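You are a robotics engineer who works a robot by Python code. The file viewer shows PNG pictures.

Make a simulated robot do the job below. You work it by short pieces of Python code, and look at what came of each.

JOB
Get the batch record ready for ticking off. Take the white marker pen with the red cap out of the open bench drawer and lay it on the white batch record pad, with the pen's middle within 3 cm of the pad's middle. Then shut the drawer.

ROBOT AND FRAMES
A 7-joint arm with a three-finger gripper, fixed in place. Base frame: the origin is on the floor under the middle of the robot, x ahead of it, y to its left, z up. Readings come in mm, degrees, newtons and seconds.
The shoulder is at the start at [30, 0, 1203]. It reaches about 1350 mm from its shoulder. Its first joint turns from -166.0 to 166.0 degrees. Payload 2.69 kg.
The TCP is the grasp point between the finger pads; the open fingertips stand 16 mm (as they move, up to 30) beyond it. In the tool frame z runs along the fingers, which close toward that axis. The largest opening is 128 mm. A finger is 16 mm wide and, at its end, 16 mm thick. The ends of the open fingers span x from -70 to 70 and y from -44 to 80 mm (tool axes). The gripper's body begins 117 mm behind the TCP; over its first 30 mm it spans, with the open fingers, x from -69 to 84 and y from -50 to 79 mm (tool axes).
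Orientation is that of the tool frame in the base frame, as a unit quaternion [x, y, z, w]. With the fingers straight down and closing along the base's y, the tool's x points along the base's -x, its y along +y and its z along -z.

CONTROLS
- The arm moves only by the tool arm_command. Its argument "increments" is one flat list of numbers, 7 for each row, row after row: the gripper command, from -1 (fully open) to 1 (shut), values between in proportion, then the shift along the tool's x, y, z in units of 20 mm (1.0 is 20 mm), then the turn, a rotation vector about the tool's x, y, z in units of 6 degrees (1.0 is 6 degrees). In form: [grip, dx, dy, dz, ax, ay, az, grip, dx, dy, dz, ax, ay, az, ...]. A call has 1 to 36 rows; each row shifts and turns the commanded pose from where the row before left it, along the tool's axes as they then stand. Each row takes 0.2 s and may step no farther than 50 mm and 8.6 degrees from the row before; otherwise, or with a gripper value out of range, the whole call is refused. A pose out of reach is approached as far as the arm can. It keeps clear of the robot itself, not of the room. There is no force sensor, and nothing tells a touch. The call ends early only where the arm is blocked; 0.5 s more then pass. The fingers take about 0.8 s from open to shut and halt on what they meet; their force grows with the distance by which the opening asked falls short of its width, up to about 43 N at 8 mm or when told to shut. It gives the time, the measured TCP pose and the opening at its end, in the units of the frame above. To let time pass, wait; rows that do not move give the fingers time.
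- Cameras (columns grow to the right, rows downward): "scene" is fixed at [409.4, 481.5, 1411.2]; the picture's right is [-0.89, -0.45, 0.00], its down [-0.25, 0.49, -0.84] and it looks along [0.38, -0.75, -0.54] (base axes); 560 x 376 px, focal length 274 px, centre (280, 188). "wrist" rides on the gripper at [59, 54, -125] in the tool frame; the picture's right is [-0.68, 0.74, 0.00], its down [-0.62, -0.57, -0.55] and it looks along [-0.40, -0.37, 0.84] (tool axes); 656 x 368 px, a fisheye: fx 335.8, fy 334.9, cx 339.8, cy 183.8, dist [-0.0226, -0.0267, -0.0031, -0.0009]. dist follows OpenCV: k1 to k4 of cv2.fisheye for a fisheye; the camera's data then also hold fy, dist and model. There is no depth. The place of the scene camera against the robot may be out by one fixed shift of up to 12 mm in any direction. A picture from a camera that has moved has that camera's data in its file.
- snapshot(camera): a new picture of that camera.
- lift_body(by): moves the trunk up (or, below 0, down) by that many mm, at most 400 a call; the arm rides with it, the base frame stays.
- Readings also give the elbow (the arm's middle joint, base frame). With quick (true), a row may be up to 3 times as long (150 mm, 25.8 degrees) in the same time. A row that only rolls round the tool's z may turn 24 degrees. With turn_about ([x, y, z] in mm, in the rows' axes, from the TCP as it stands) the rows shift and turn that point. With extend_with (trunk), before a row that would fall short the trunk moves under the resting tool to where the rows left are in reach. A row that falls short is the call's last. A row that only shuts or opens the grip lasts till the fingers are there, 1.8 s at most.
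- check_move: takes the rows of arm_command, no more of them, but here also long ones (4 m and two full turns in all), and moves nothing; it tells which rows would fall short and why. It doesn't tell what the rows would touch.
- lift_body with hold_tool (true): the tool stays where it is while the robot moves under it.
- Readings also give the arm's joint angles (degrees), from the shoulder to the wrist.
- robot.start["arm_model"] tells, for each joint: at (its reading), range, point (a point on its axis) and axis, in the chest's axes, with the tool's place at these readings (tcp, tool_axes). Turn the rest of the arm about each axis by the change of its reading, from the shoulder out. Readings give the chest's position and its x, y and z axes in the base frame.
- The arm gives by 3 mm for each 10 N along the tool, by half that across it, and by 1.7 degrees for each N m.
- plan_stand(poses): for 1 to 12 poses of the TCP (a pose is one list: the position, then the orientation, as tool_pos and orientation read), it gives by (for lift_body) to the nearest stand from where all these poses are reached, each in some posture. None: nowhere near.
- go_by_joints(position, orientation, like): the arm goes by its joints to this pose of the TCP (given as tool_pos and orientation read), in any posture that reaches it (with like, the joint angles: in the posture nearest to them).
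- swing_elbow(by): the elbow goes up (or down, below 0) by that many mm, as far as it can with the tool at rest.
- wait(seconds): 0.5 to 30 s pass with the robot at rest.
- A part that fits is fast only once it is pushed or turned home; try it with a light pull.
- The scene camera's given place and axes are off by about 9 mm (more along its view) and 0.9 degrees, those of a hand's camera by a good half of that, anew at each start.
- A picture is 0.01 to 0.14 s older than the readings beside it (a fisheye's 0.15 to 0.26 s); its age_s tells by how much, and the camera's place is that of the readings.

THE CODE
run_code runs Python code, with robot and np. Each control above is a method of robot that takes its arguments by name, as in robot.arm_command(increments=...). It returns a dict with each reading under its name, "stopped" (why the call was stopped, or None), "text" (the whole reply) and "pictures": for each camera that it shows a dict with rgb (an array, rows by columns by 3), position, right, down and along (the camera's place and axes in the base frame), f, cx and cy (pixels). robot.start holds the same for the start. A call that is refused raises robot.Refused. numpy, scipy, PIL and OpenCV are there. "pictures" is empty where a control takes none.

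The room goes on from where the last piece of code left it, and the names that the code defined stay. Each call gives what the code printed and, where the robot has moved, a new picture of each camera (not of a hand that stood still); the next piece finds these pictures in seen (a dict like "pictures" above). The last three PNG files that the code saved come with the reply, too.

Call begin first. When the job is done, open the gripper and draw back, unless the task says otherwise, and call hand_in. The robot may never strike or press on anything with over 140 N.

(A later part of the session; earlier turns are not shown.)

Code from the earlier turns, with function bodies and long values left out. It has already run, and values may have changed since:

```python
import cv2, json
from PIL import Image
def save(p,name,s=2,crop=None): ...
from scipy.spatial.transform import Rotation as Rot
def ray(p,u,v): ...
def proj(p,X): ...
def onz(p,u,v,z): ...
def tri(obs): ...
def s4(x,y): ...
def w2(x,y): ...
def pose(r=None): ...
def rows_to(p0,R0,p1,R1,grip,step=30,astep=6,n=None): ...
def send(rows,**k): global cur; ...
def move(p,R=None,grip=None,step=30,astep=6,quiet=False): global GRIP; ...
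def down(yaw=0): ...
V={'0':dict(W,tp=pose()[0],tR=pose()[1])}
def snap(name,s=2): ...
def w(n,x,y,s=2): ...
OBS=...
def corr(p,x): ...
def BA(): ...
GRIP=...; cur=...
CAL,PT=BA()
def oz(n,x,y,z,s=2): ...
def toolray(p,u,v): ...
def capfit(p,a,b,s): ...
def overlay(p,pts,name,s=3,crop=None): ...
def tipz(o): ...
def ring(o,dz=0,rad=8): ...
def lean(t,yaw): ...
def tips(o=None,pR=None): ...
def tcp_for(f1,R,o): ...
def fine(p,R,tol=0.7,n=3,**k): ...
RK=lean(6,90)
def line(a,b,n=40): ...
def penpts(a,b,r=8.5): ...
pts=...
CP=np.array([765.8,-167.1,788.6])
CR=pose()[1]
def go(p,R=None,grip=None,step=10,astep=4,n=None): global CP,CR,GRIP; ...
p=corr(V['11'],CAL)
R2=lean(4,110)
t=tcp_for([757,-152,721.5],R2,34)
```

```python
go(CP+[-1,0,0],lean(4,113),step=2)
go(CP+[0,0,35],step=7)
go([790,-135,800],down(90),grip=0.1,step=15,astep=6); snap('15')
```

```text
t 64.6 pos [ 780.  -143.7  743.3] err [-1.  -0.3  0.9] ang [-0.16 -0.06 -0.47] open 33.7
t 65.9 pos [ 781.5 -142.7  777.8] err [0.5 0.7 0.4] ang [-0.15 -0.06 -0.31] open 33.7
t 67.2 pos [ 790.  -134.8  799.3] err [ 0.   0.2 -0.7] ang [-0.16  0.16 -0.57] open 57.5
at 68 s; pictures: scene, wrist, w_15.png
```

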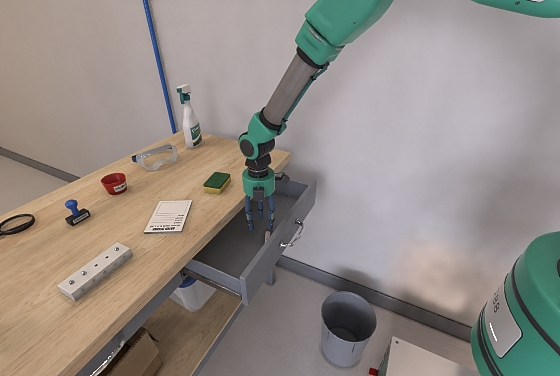

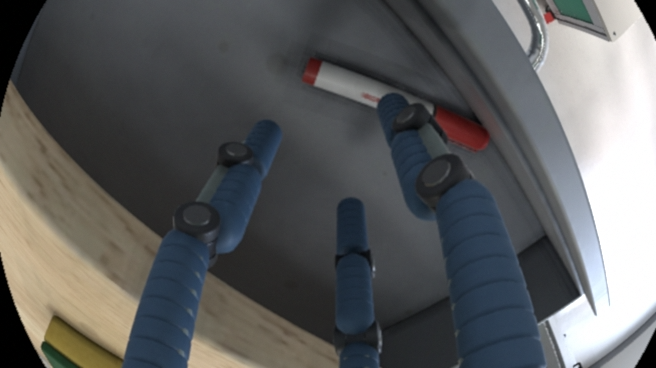

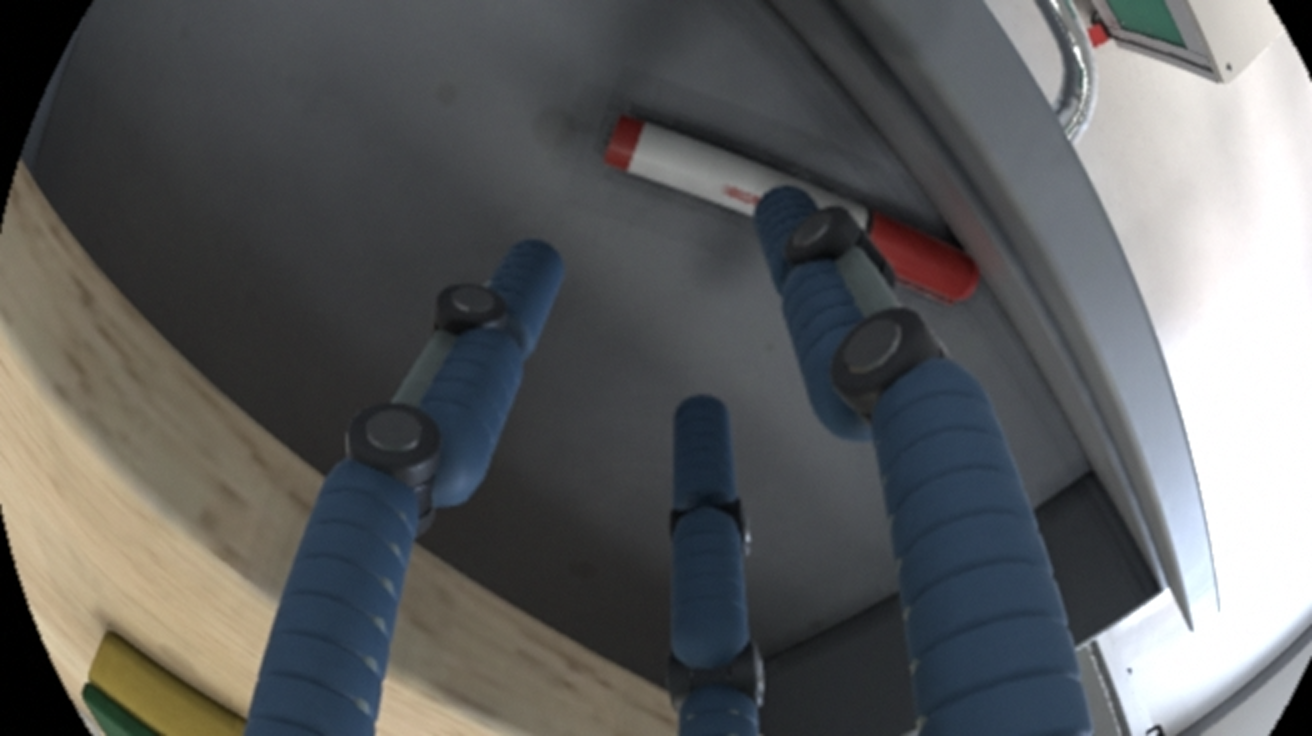

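```python
A=oz('15',616,140,718); J=oz('15',862,229,718); B=oz('15',968,280,718); print(A,J,B,np.linalg.norm(B-A))
d=(B-A)/np.linalg.norm(B-A); yaw=np.degrees(np.arctan2(d[1],d[0])); print(yaw)
gp=A+d*51
RG=lean(1.5,yaw)
TG=gp-RG.apply([0,7.5,0]); TG[2]=741
print(gp,TG,tips(40,(TG,RG)).round(1))
go(TG+[0,0,45],RG,grip=1-2*40/128,step=10,astep=6)
go(TG+[0,0,22],step=6); snap('16')
p=corr(V['16'],CAL); overlay(p,pts[:270]+penpts(A,B)+[x-[0,0,x[2]-718]+8*np.array([np.cos(a),np.sin(a),0]) for x in tips() for a in np.linspace(0,6.28,24)],'o1.png',4,(240,0,600,300))
```

```text
[ 784.6 -168.5  718. ] [745.3 -92.1 718. ] [725.8 -50.  718. ] 132.28639385817428
116.39072378546273
[ 761.93100198 -122.81502951  718.        ] [ 768.64707778 -119.48135333  741.        ] [[ 743.  -131.9  718.8]
 [ 791.4 -135.   717.5]
 [ 769.8  -91.5  718.1]]
t 69.1 pos [ 767.9 -120.1  786.7] err [-0.7 -0.6  0.7] ang [-0.28  0.02 -0.4 ] open 39.7
t 70.3 pos [ 769.5 -119.6  762.6] err [ 0.9 -0.1 -0.4] ang [-0.12  0.05 -0.4 ] open 39.7
at 71 s; pictures: scene, wrist, w_16.png, o1.png
```

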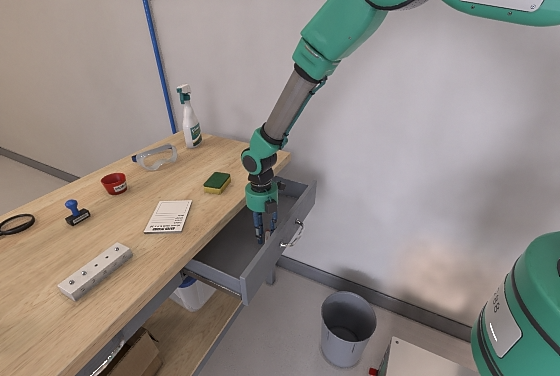

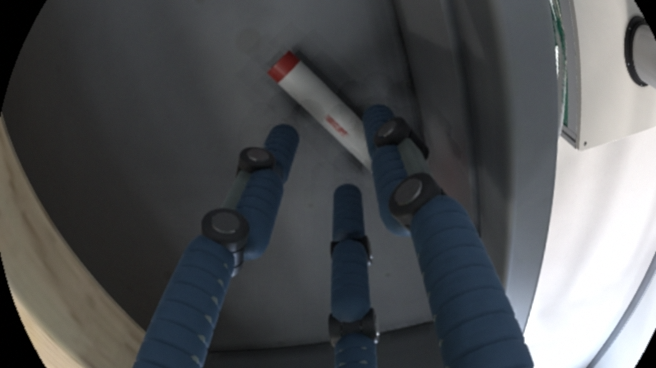

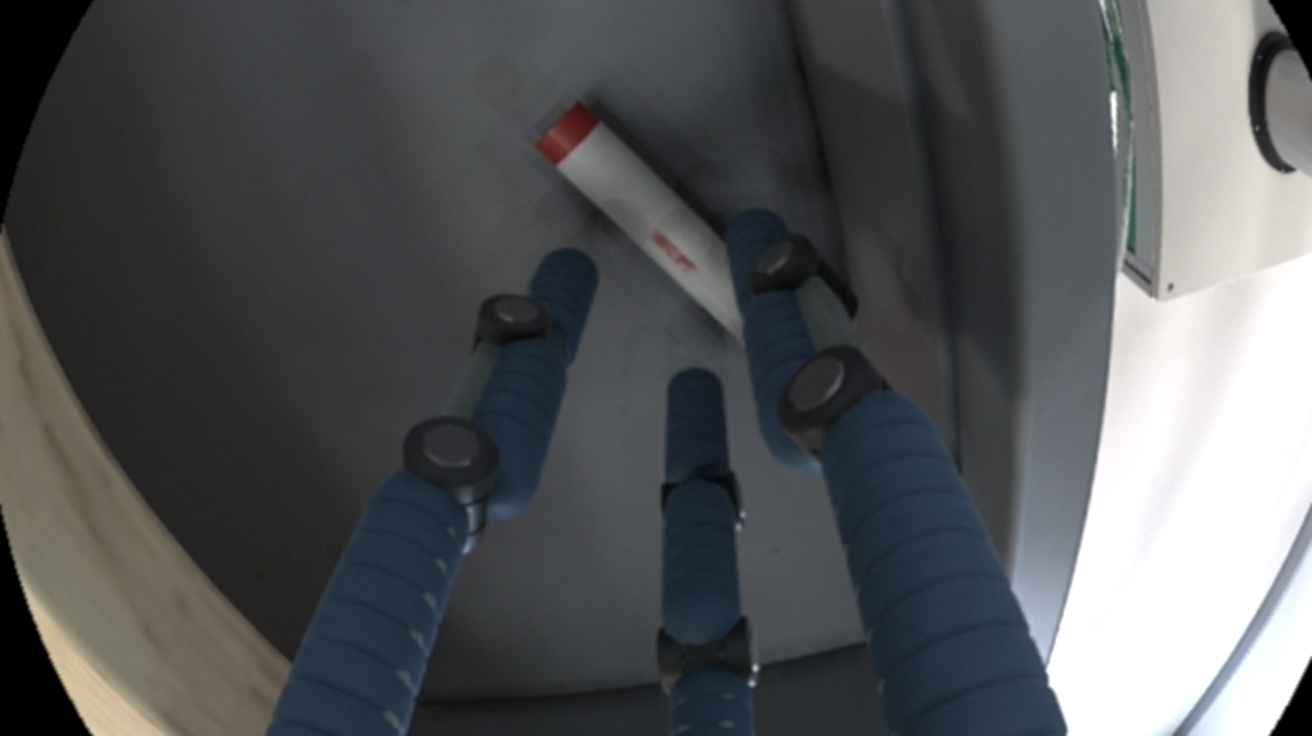

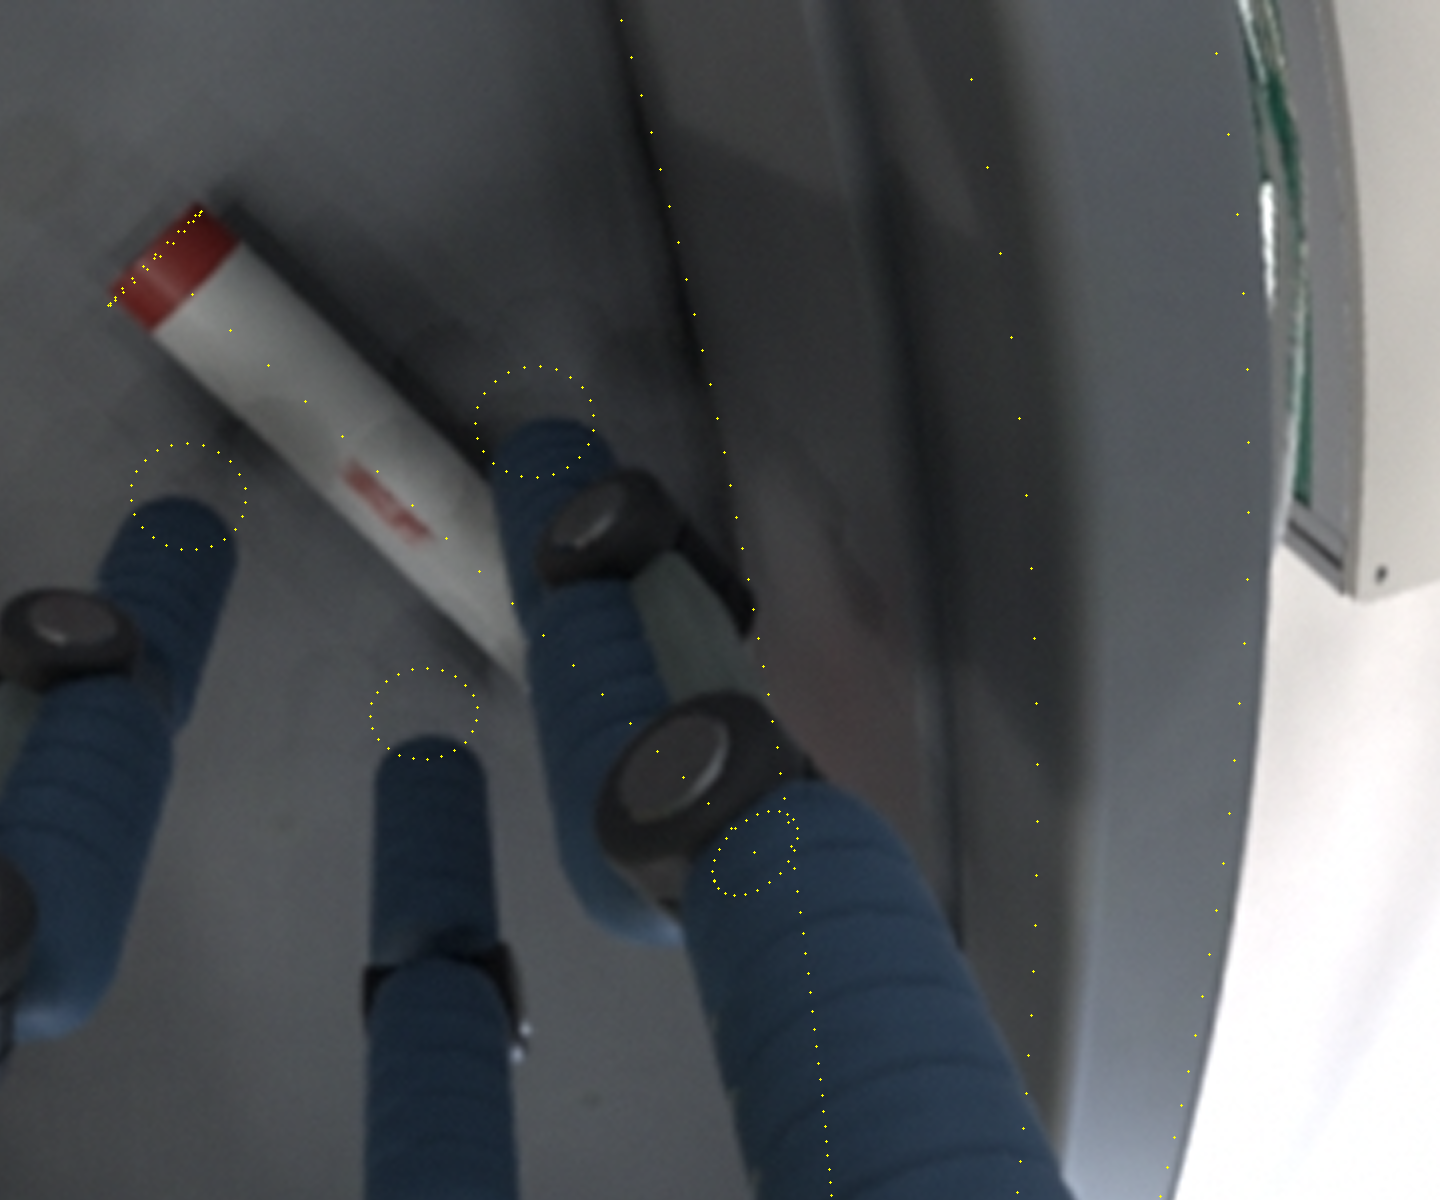

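```python
go(TG+[0,0,-0.5],step=5); snap('17'); print(tips().round(1))
for o in(34,29,21):
    go(CP,grip=1-2*o/128,n=3)
snap('18'); print(robot.wait(seconds=0.5)['opening'])
```

```text
t 72.3 pos [ 768.4 -120.5  740.5] err [-0.2 -1.   0. ] ang [-0.28  0.02 -0.4 ] open 39.7
[[ 742.8 -132.8  718.4]
 [ 790.9 -136.2  717.1]
 [ 769.7  -92.8  717.5]]
t 73.7 pos [ 768.6 -120.5  740.7] err [-0.  -1.   0.2] ang [-0.28  0.02 -0.4 ] open 33.7
t 74.7 pos [ 768.7 -120.5  740.3] err [ 0.1 -1.  -0.2] ang [-0.12  0.05 -0.4 ] open 28.5
t 75.9 pos [ 770.4 -120.1  741.2] err [ 1.8 -0.6  0.7] ang [-0.12  0.05 -0.4 ] open 27.0
27.0
at 77 s; pictures: scene, wrist, w_17.png, w_18.png
```

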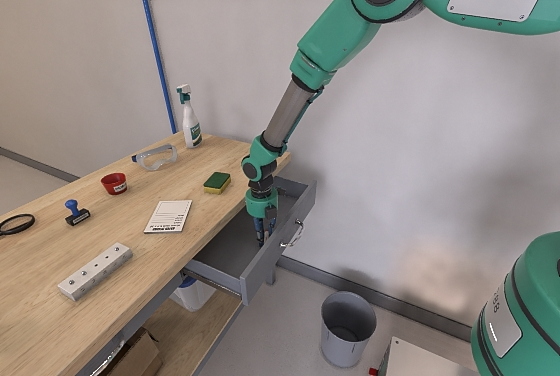

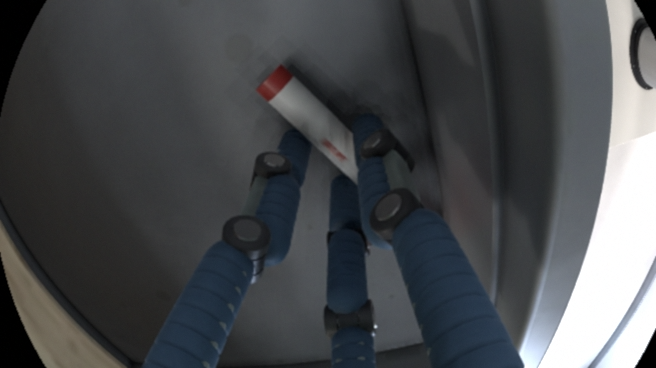

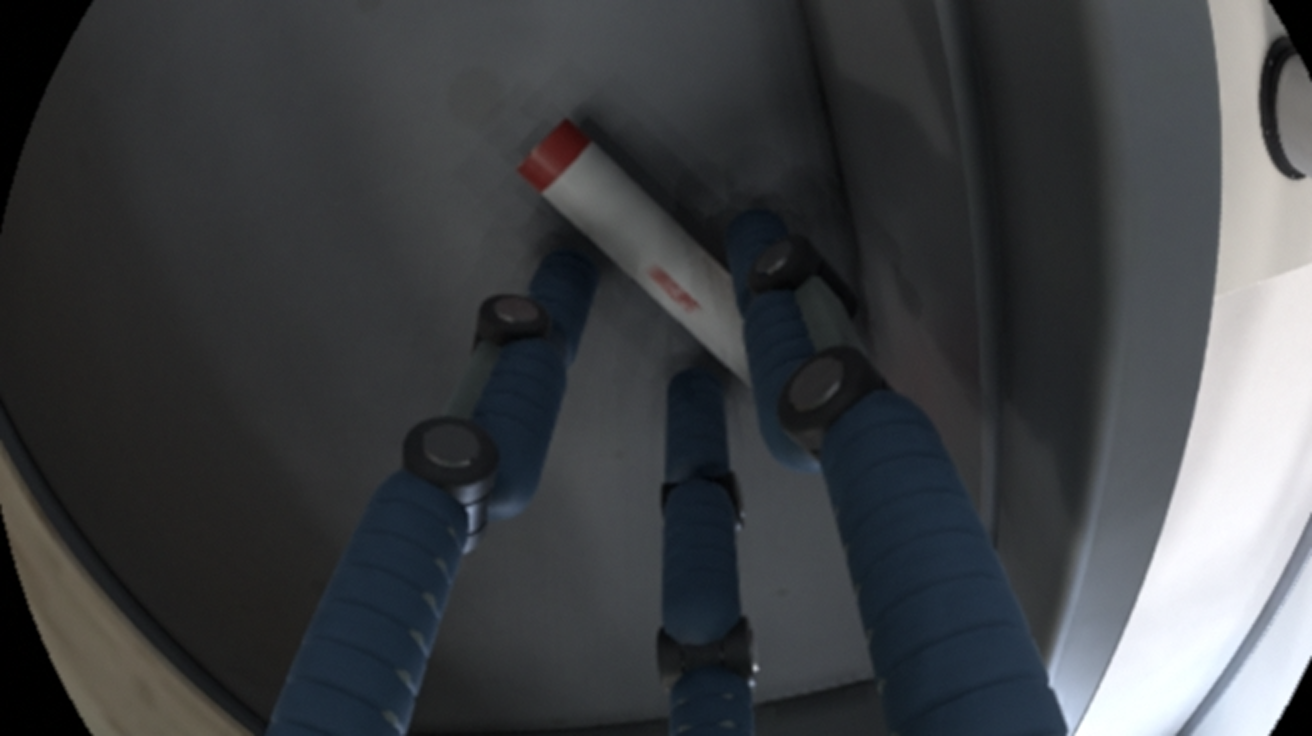

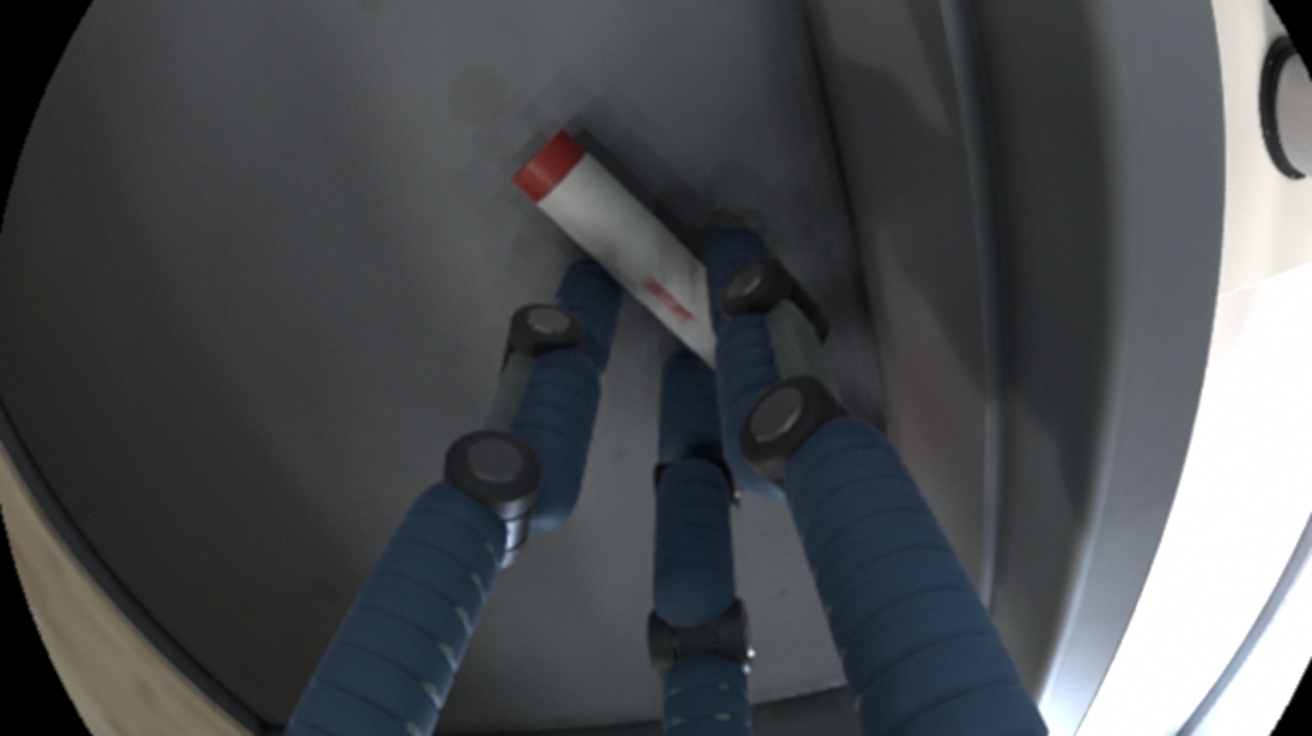

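```python
go(CP+[6,0,8],step=3); go(CP+[12,0,22],step=6); snap('19'); print(robot.wait(seconds=0.5)['opening'])
```

```text
t 78.1 pos [ 775.  -118.5  748.3] err [ 0.4  1.  -0.2] ang [-0.28  0.02 -0.4 ] open 27.0
t 79.5 pos [ 787.  -119.6  769.3] err [ 0.4 -0.1 -1.2] ang [-0.12  0.05 -0.4 ] open 27.0
27.0
at 80 s; pictures: scene, wrist, w_19.png
```

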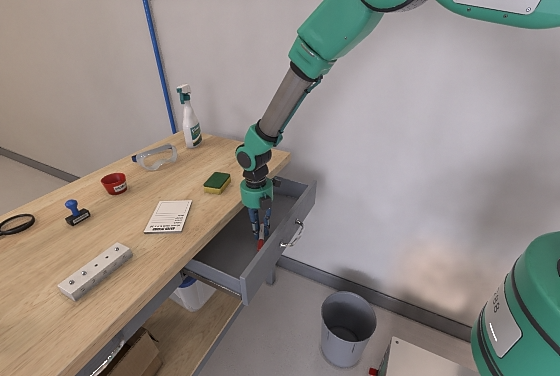

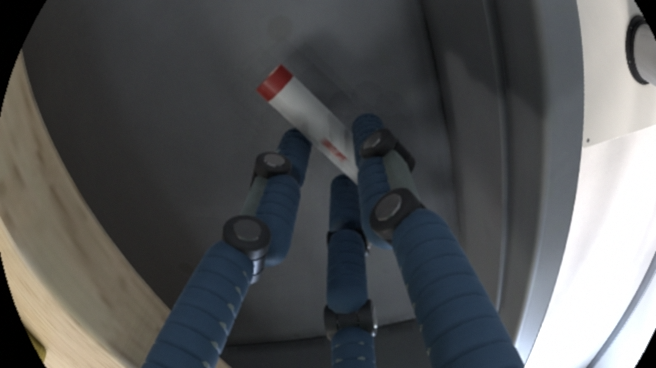

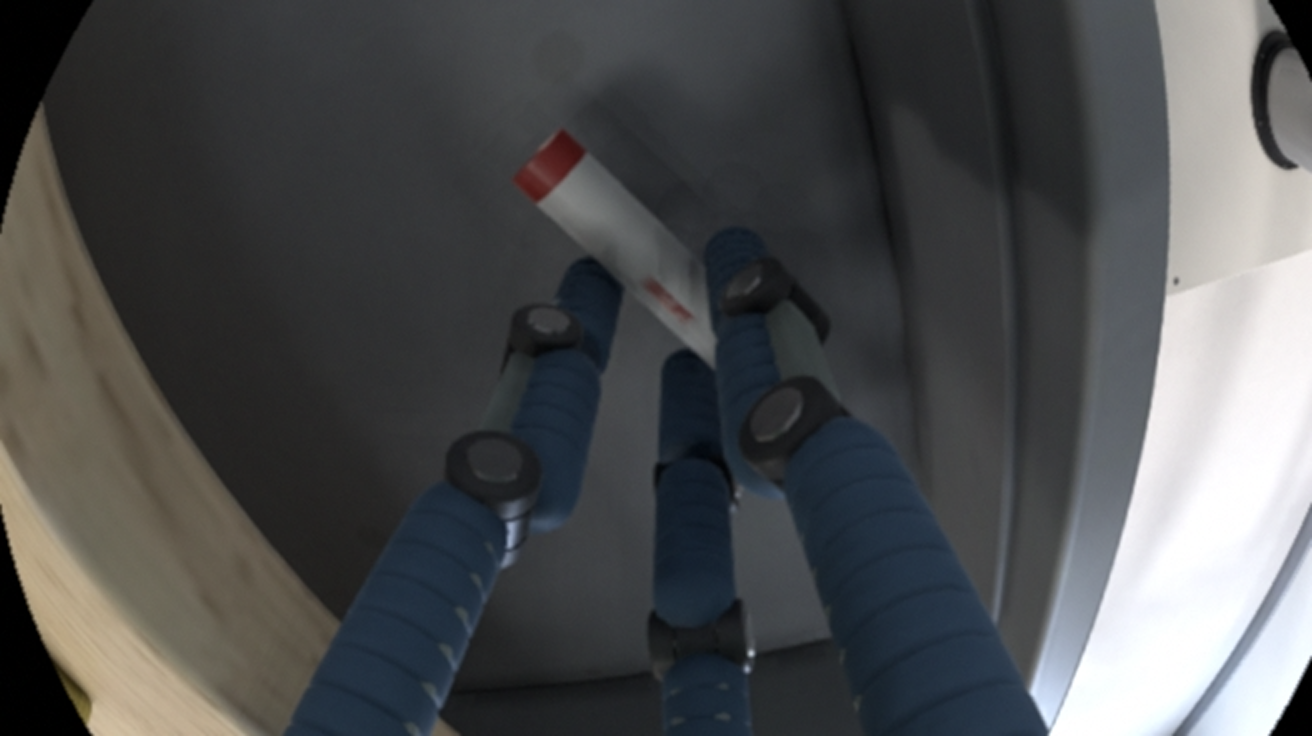

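```python
go([785,-119,965],step=20)
PADC=np.mean([PT[k] for k in('c1','c2','c3','c4')],axis=0); print(PADC)
RP=Rot.from_euler('z',119.8-yaw,degrees=True)*RG
penmid_t=np.array([-15.5,5.3,22.5])
TP=PADC-RP.apply(penmid_t); TP[2]=965
go([930,-20,965],RP,step=25); snap('20')
go(TP,step=20); go(TP+[0,0,-35],step=10); snap('21')
```

```text
t 82.9 pos [ 785.6 -119.   965.2] err [0.6 0.  0.2] ang [-0.12  0.05 -0.4 ] open 27.0
[1007.37613248   44.84268017  868.08249076]
t 85.0 pos [930.  -20.1 963.4] err [ 0.  -0.1 -1.6] ang [-0.21  0.27 -0.05] open 27.0
t 87.2 pos [1021.5   32.8  963. ] err [ 1.2 -1.3 -2. ] ang [-0.11  0.21 -0.06] open 27.0
t 88.5 pos [1018.1   33.7  928.9] err [-2.2 -0.4 -1.1] ang [-0.11  0.21 -0.06] open 27.0
at 89 s; pictures: scene, wrist, w_20.png, w_21.png
```

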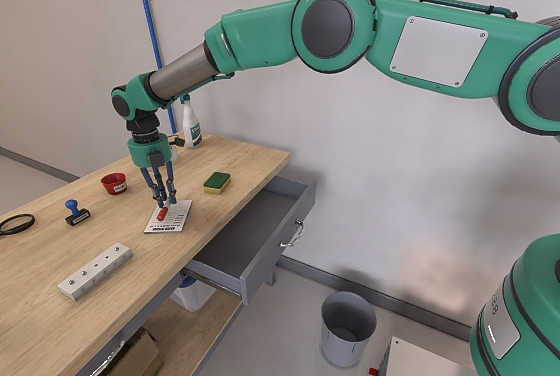

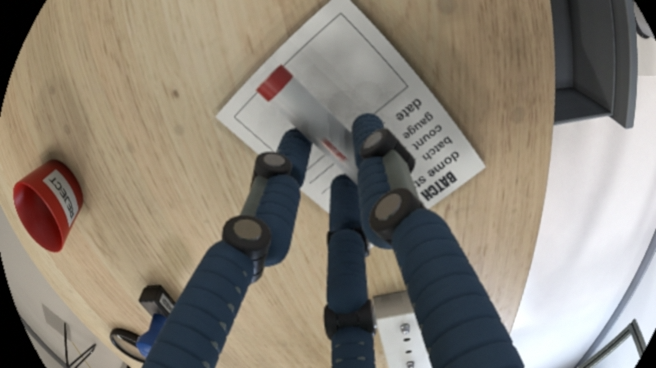

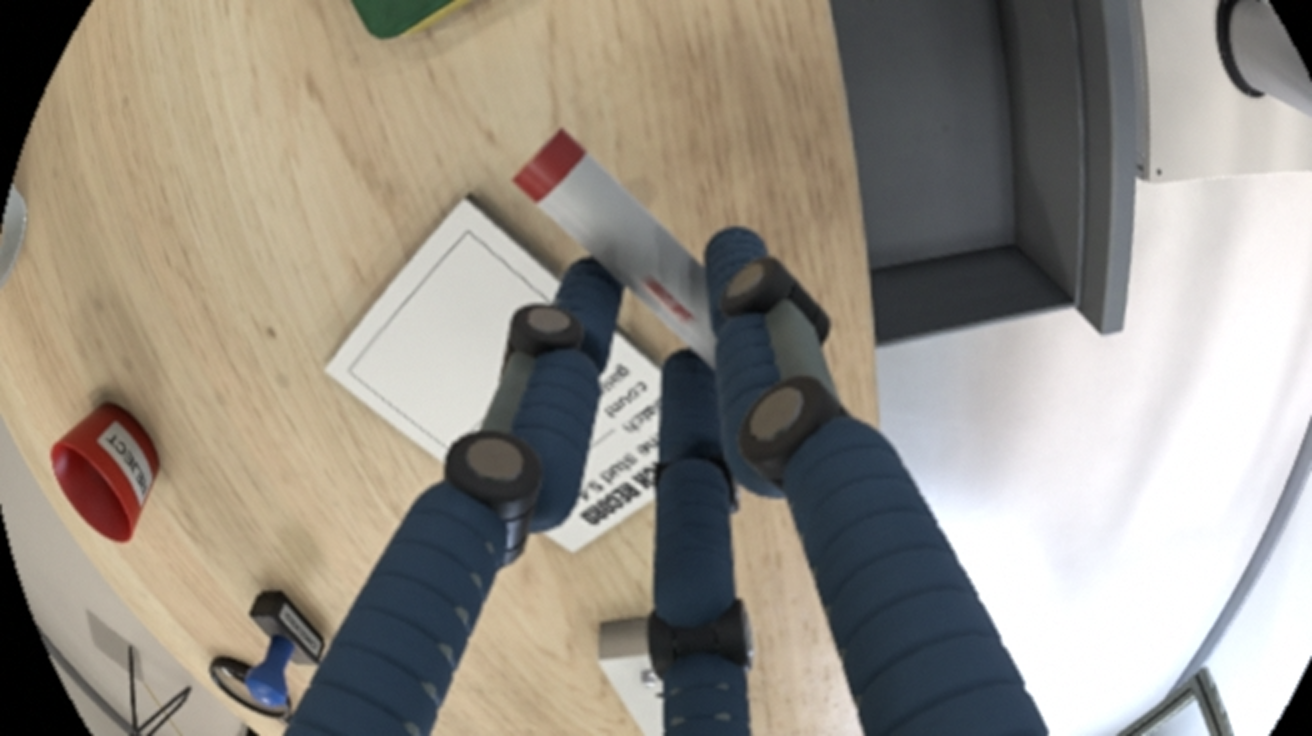

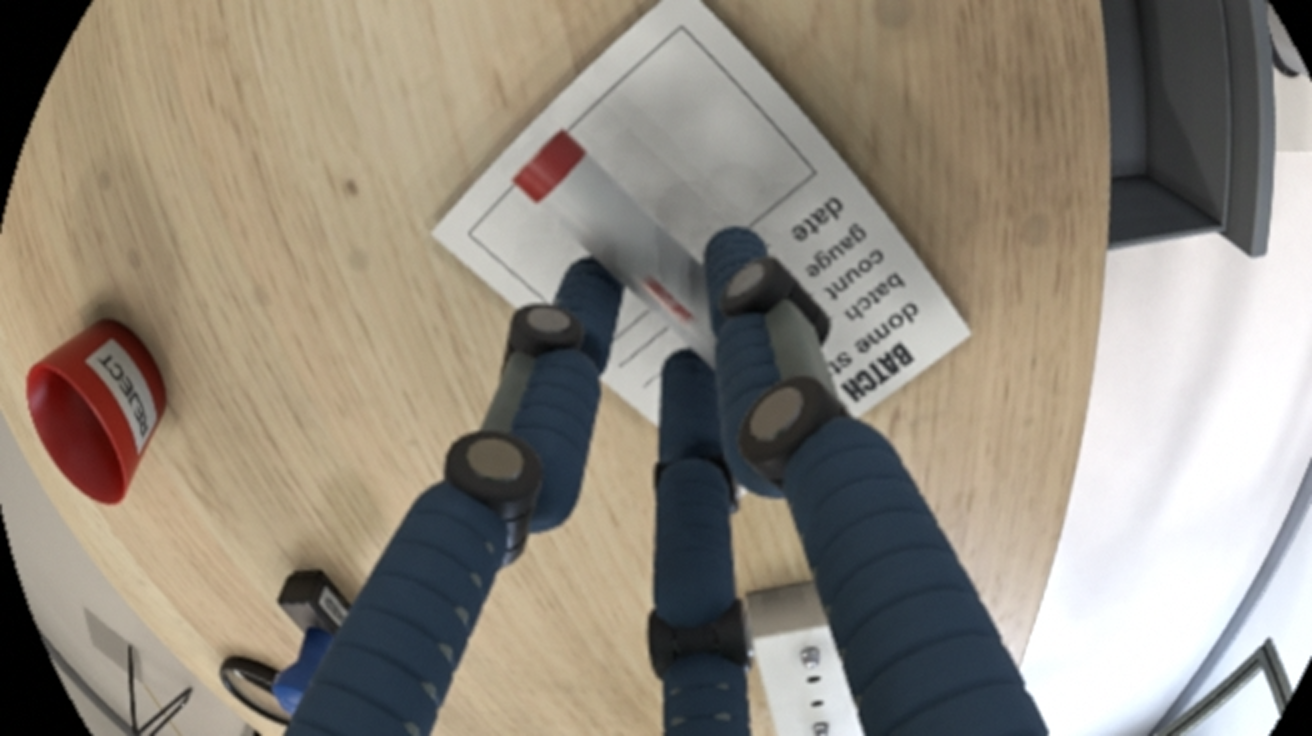

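```python
def wc(n,x,y,s=2): return (corr(V[n],CAL),(x+.5)/s-.5,(y+.5)/s-.5)
print(tri([wc('20',325,370),wc('21',432,234)]), tri([wc('20',467,231),wc('21',683,27)]),tri([wc('20',349,372),wc('21',470,233)]),tri([wc('20',270,332),wc('21',350,187)]))
for z in(865,867,869,871):
    a,b=oz('21',432,234,z),oz('21',971,335,z); print(z,a,b,np.linalg.norm(a-b),(a+b)/2)
print(np.hypot(105,148))
# pen height in the drawer, by its known width in the grasp
print(tri([wc('15',616,140),wc('16',557,123),wc('17',542,144)]))
OBS['c2']+=[('20',325,370),('21',432,234)]; OBS['c4']+=[('21',971,335)]; OBS['c1']+=[('20',466,199)]; OBS['c3']+=[('20',574,552)]
OBS['spot3']+=[('20',270,332),('21',350,187)]
OBS['ds2']+=[('10',461,208),('11',402,277),('12',384,298),('13',401,258),('14',417,91),('15',446,93)]
OBS['dspot']+=[('16',499,84),('17',476,97),('19',558,58)]
CAL2,PT2=BA()
```

```text
(array([1093.3,   10.4,  860.9]), [0.3, 0.3]) (array([1001.6,  -31.7,  864.6]), [0.5, 0.5]) (array([1079.7,   13.2,  863.3]), [0.2, 0.2]) (array([1119.8,  -12.3,  852.7]), [0.1, 0.1])
865 [1091.2    9.6  865. ] [923.8  87.6 865. ] 184.68015594535333 [1007.5   48.6  865. ]
867 [1090.3    9.1  867. ] [924.6  86.2 867. ] 182.75913109883177 [1007.45   47.65  867.  ]
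869 [1089.4    8.5  869. ] [925.5  84.8 869. ] 180.78965678378844 [1007.45   46.65  869.  ]
871 [1088.5    7.9  871. ] [926.3  83.5 871. ] 178.9530664727487 [1007.4   45.7  871. ]
181.46349495146399
(array([ 791.2, -165.7,  688.3]), [0.5, 0.8, 0.5])
cal [-2.11  3.03 -0.07  0.36  0.22 -0.03] rms 2.32
sd [0.52 0.51 3.46 0.06 0.07 0.08]
bc [ 864.1 -528.7  857.9]
c1 [998.3 -44.6 867.1]
c2 [1089.3    7.6  868.9]
c3 [1015.3  134.9  868.6]
c4 [925.3  83.2 868.6]
spot1 [939.6 -28.6 860.6]
spot2 [895.1  47.1 868.6]
spot3 [1115.4  -13.9  860.4]
dspot [ 798.2 -185.5  707.4]
fo+ [697.5 108.9 815.7]
fo- [ 698.4 -428.4  812.7]
hole1 [1001.   251.6  888.5]
hole2 [1000.7  278.8  889.5]
ds2 [ 815.  -221.7  706.5]
ds3 [ 743.2 -220.5  703.5]
ds4 [764.6  13.9 706.2]
fi+ [712.  109.3 814.1]
floorc [720.5  97.6 710.7]
capj [741.3 -94.8 719.1]
tailj [ 753.4 -174.2  716.6]
at 89 s; pictures: none, as the robot has not moved
```

```python
go([TP[0]+0.5,TP[1]+1,908],step=6); snap('22')
go([TP[0]+0.5,TP[1]+1,901],step=2); snap('23')
def cropcmp(names,box,s,out):
    Image.fromarray(np.hstack([cv2.resize(np.ascontiguousarray(V[n]['rgb'][box[1]:box[3],box[0]:box[2]]),None,fx=s,fy=s,interpolation=cv2.INTER_CUBIC) for n in names])).save(out)
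save(robot.snapshot(camera='scene')['pictures']['scene'],'s1.png',10,(130,170,210,245))
```

```text
t 90.2 pos [1020.3   33.9  907.2] err [-0.5 -1.2 -0.8] ang [-0.11  0.21 -0.06] open 27.0
t 92.2 pos [1019.6   34.   899.9] err [-1.2 -1.1 -1.1] ang [-0.11  0.21 -0.06] open 27.0
at 93 s; pictures: scene, wrist, w_22.png, w_23.png, s1.png
```

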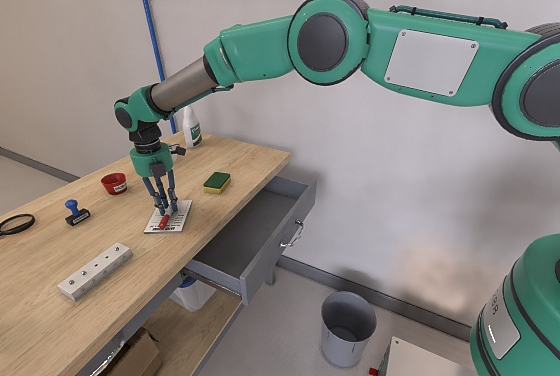

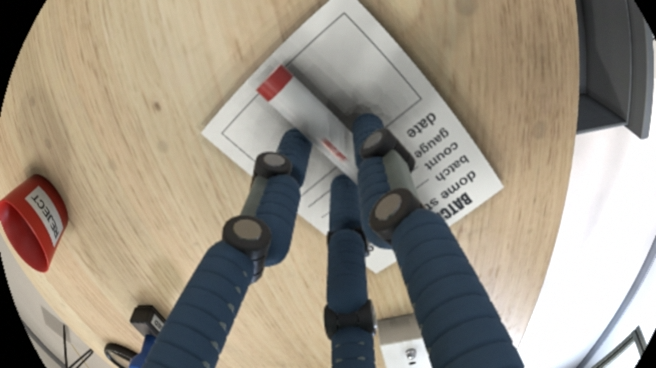

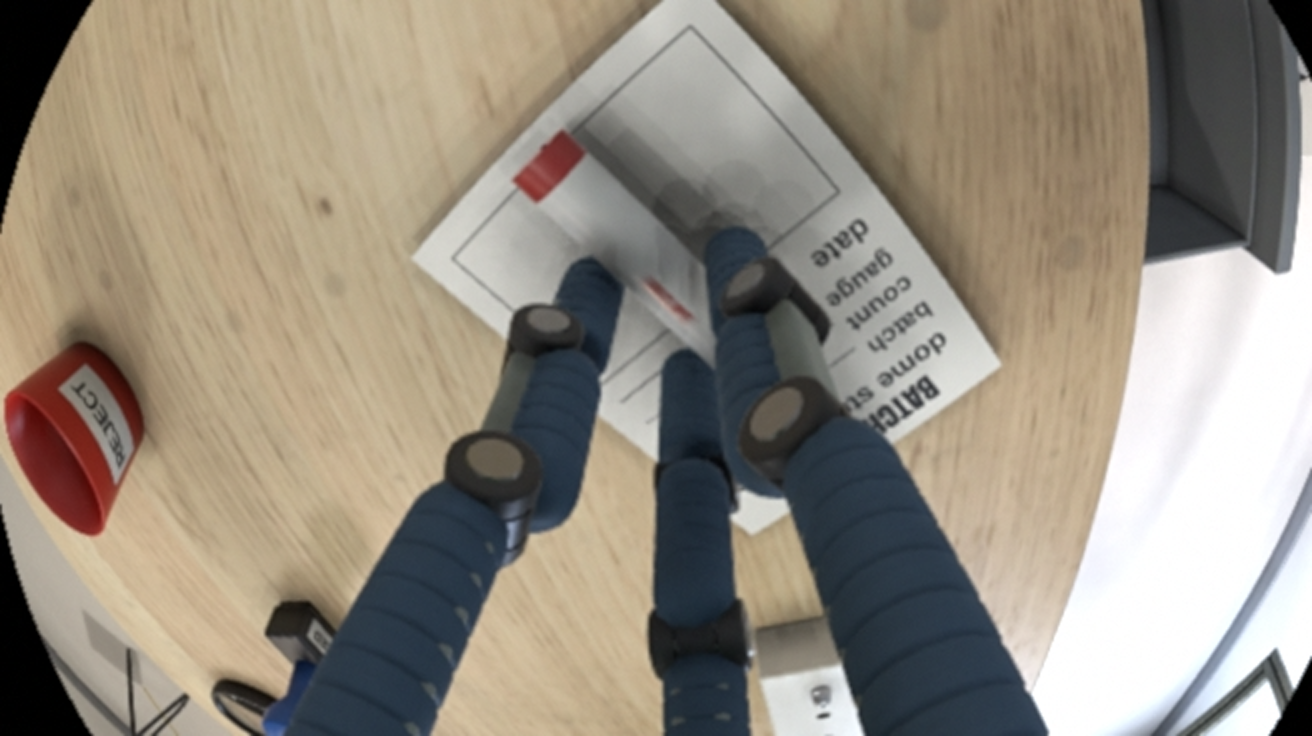

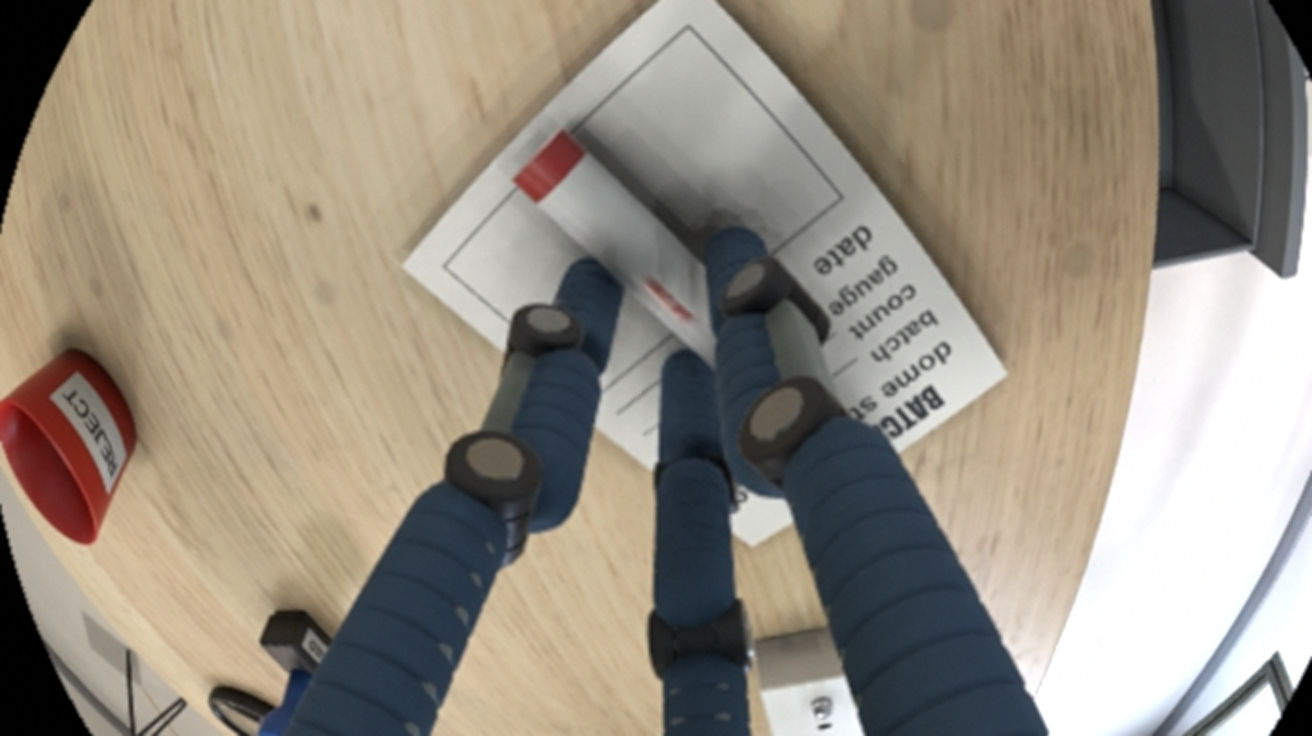

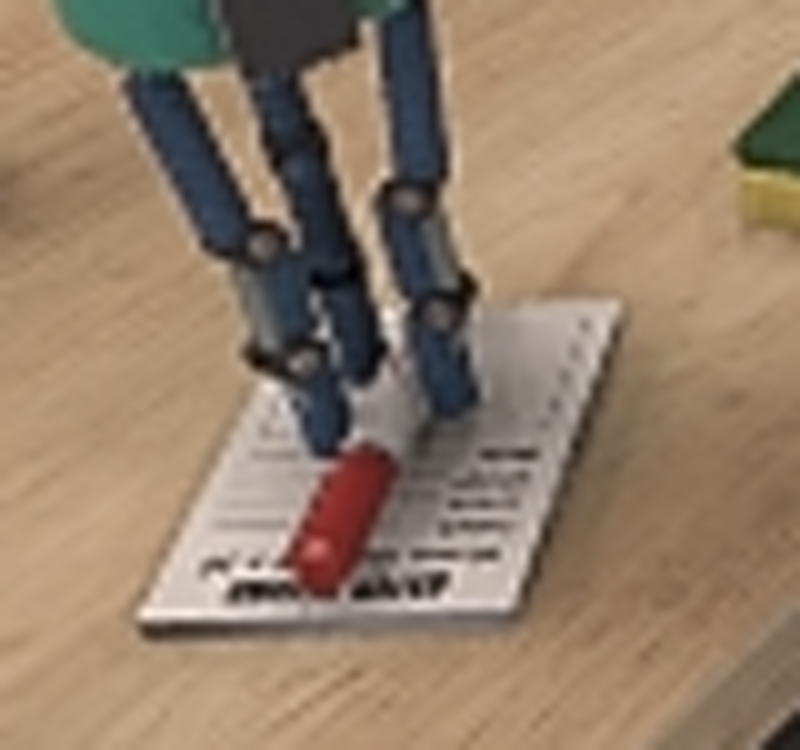

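```python
for z in(865,867,869):
    a,b,c=oz('23',402,265,z),oz('23',752,546,z),oz('23',1008,373,z); print(z,np.linalg.norm(a-b).round(1),np.linalg.norm(b-c).round(1),np.linalg.norm(a-c).round(1))
go(CP+[0,0,-1.2],n=1)
go(CP,grip=1-2*31/128,n=4); snap('24')
go(CP,grip=1-2*44/128,n=4); robot.wait(seconds=1); snap('25')
```

```text
865 150.7 107.3 184.9
867 148.8 105.9 182.6
869 147.0 104.6 180.3
t 93.1 pos [1019.7   34.   899.9] err [-1.1 -1.1  0.1] ang [-0.21  0.27 -0.05] open 27.0
t 94.7 pos [1021.4   34.8  898.8] err [ 0.6 -0.3 -1. ] ang [-0.21  0.27 -0.05] open 30.7
t 96.6 pos [1021.5   35.   899.2] err [ 0.7 -0.1 -0.6] ang [-0.27  0.17 -0.05] open 43.6
at 98 s; pictures: scene, wrist, w_24.png, w_25.png
```

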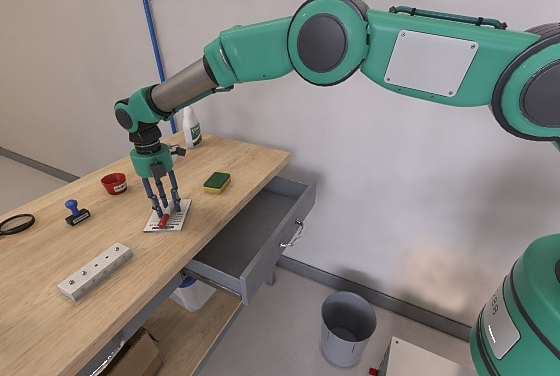

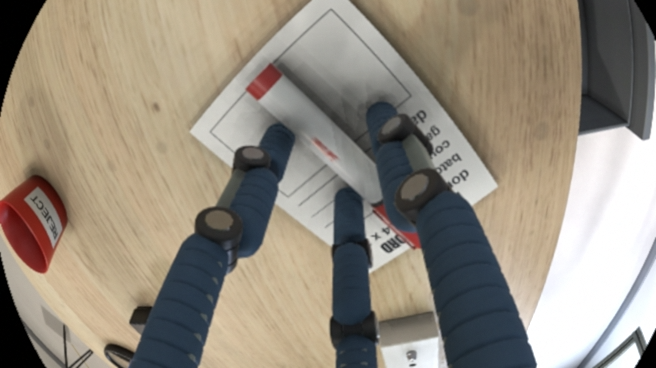

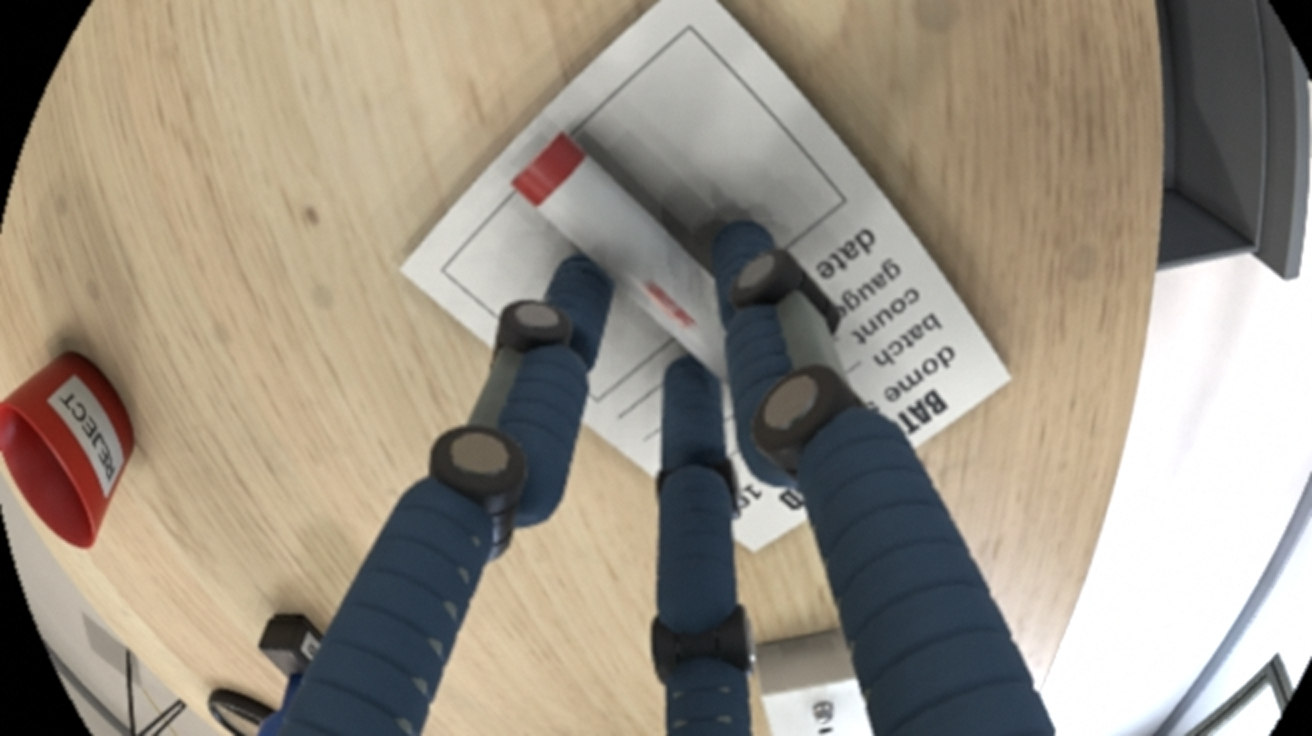

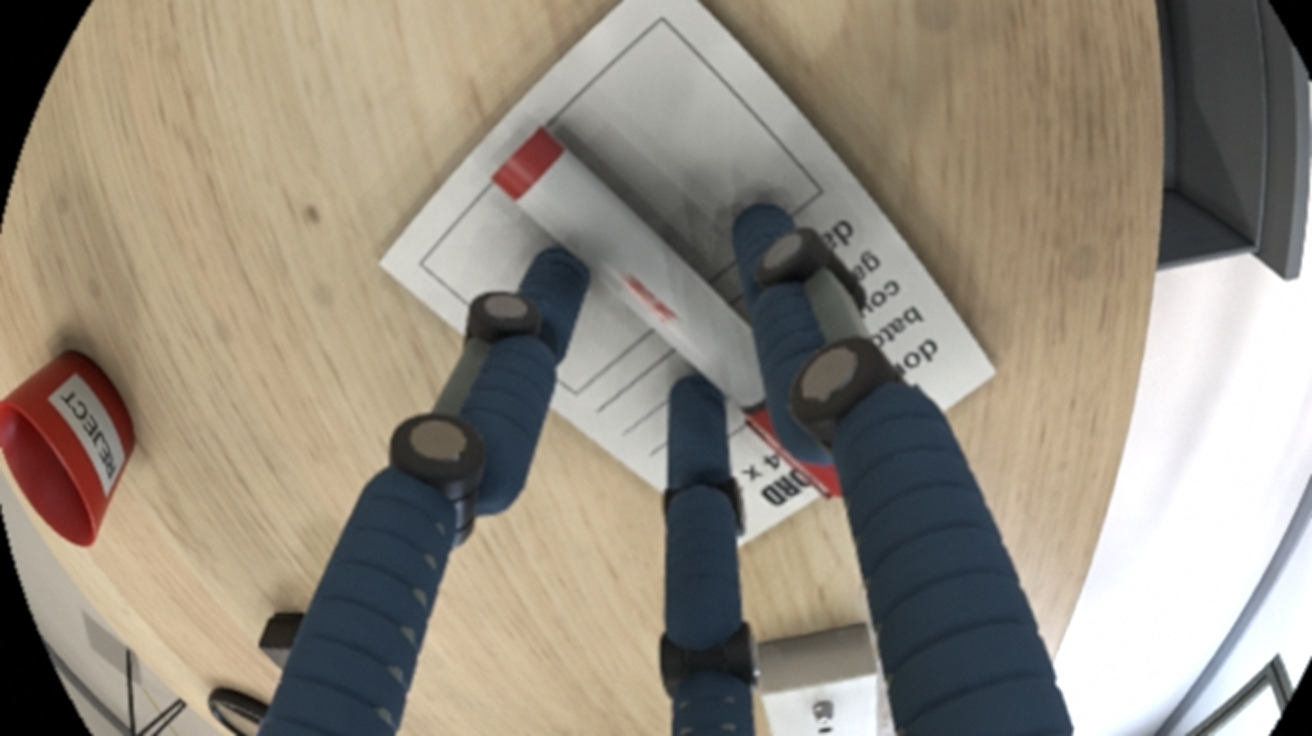

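```python
go(CP+[0,0,12],step=4); go(CP+[0,0,60],step=15)
go([1000,45,1010],down(100),grip=-1,step=20); snap('26')
```

```text
t 99.0 pos [1021.8   32.9  909.7] err [ 1.  -2.2 -2.1] ang [-0.21  0.27 -0.05] open 43.7
t 100.4 pos [1021.5   32.6  969.9] err [ 0.7 -2.5 -1.9] ang [-0.33  0.07 -0.05] open 43.7
t 102.1 pos [1000.8   43.6 1008.6] err [ 0.8 -1.4 -1.4] ang [ 0.09 -0.07 -0.02] open 128.0
at 103 s; pictures: scene, wrist, w_26.png
```

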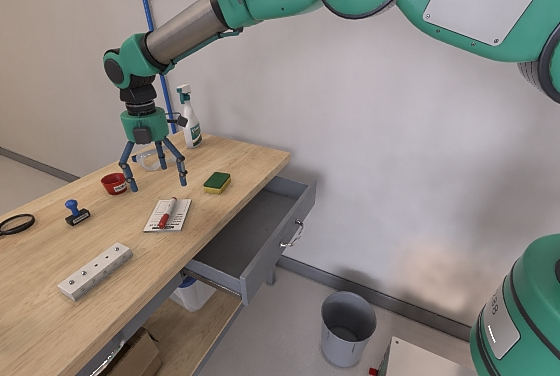

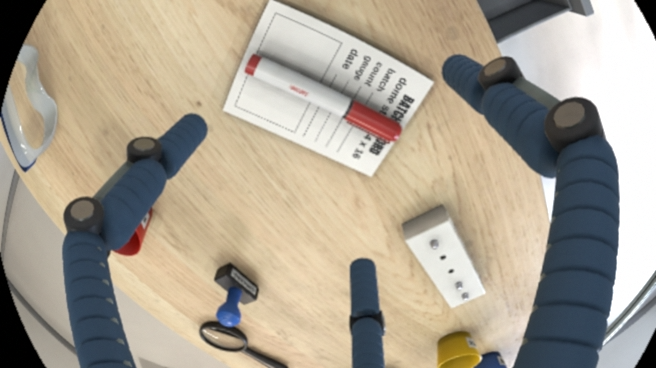

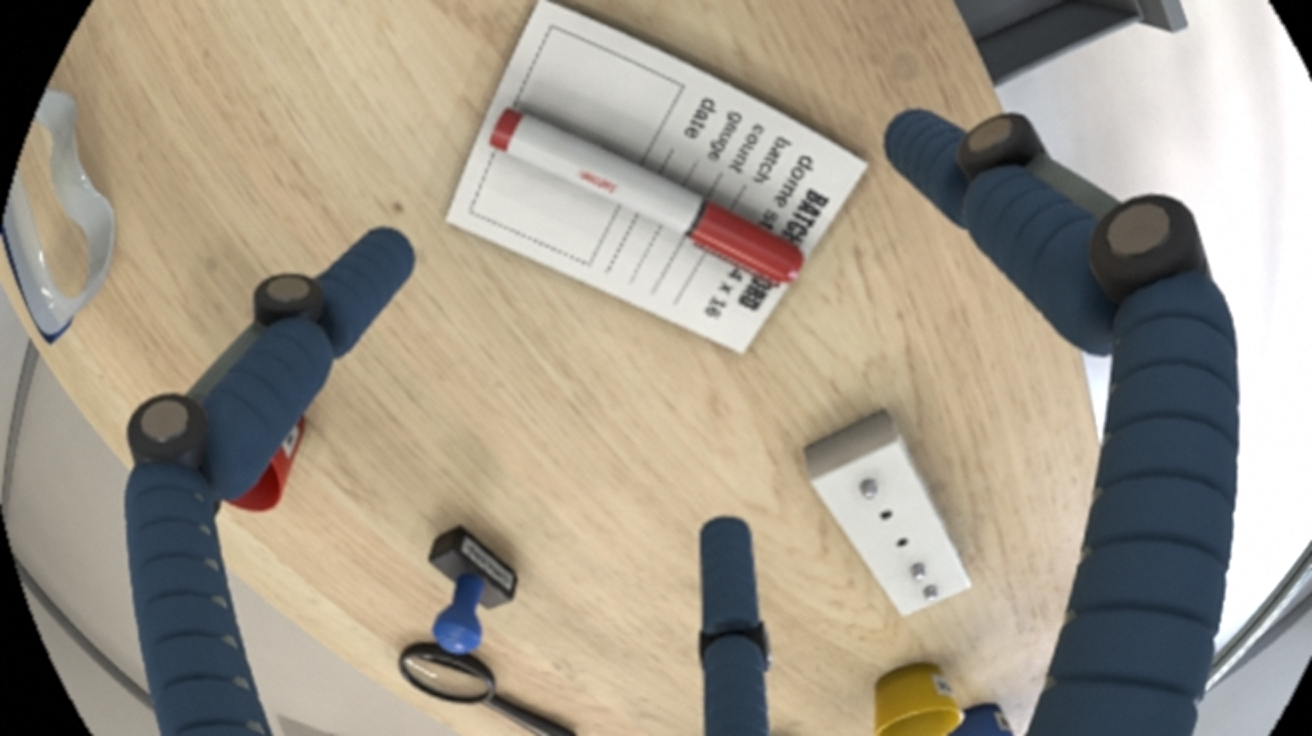

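```python
cs=[oz('26',*q,868) for q in[(541,-2),(447,219),(742,352),(868,163)]]; pc=np.mean(cs,axis=0)
a,b=oz('26',499,127,877),oz('26',800,269,877); print(cs,pc,a,b,np.linalg.norm(a-b),(a+b)/2-pc)
go([800,45,1020],down(90),step=30)
go([620,60,960],lean(-25,90),step=30,astep=5); snap('27')
go([600,-120,900],lean(-45,90),step=30,astep=5); snap('28'); print(cur['joint angles'],cur['elbow'])
```

```text
[array([1003.5,  -47.5,  868. ]), array([1094.1,    4.3,  868. ]), array([1021.2,  132.4,  868. ]), array([929.8,  80.4, 868. ])] [1012.15   42.4   868.  ] [1045.8  -14.3  877. ] [977.3 104.4 877. ] 137.04721814031834 [-0.6   2.65  9.  ]
t 105.1 pos [ 801.3   46.2 1018.2] err [ 1.3  1.2 -1.8] ang [-0.41  0.24  0.  ] open 128.0
t 107.1 pos [622.   59.1 959.2] err [ 2.  -0.9 -0.8] ang [-0.1   0.09  0.06] open 128.0
t 109.6 pos [ 602.1 -119.4  900.7] err [2.1 0.6 0.7] ang [-0.21 -0.08  0.09] open 128.0
[17.6, -29.6, 91.9, 91.8, -35.9, -21.4, -68.9] [153.5, -40.2, 1535.3]
at 110 s; pictures: scene, wrist, w_27.png, w_28.png
```

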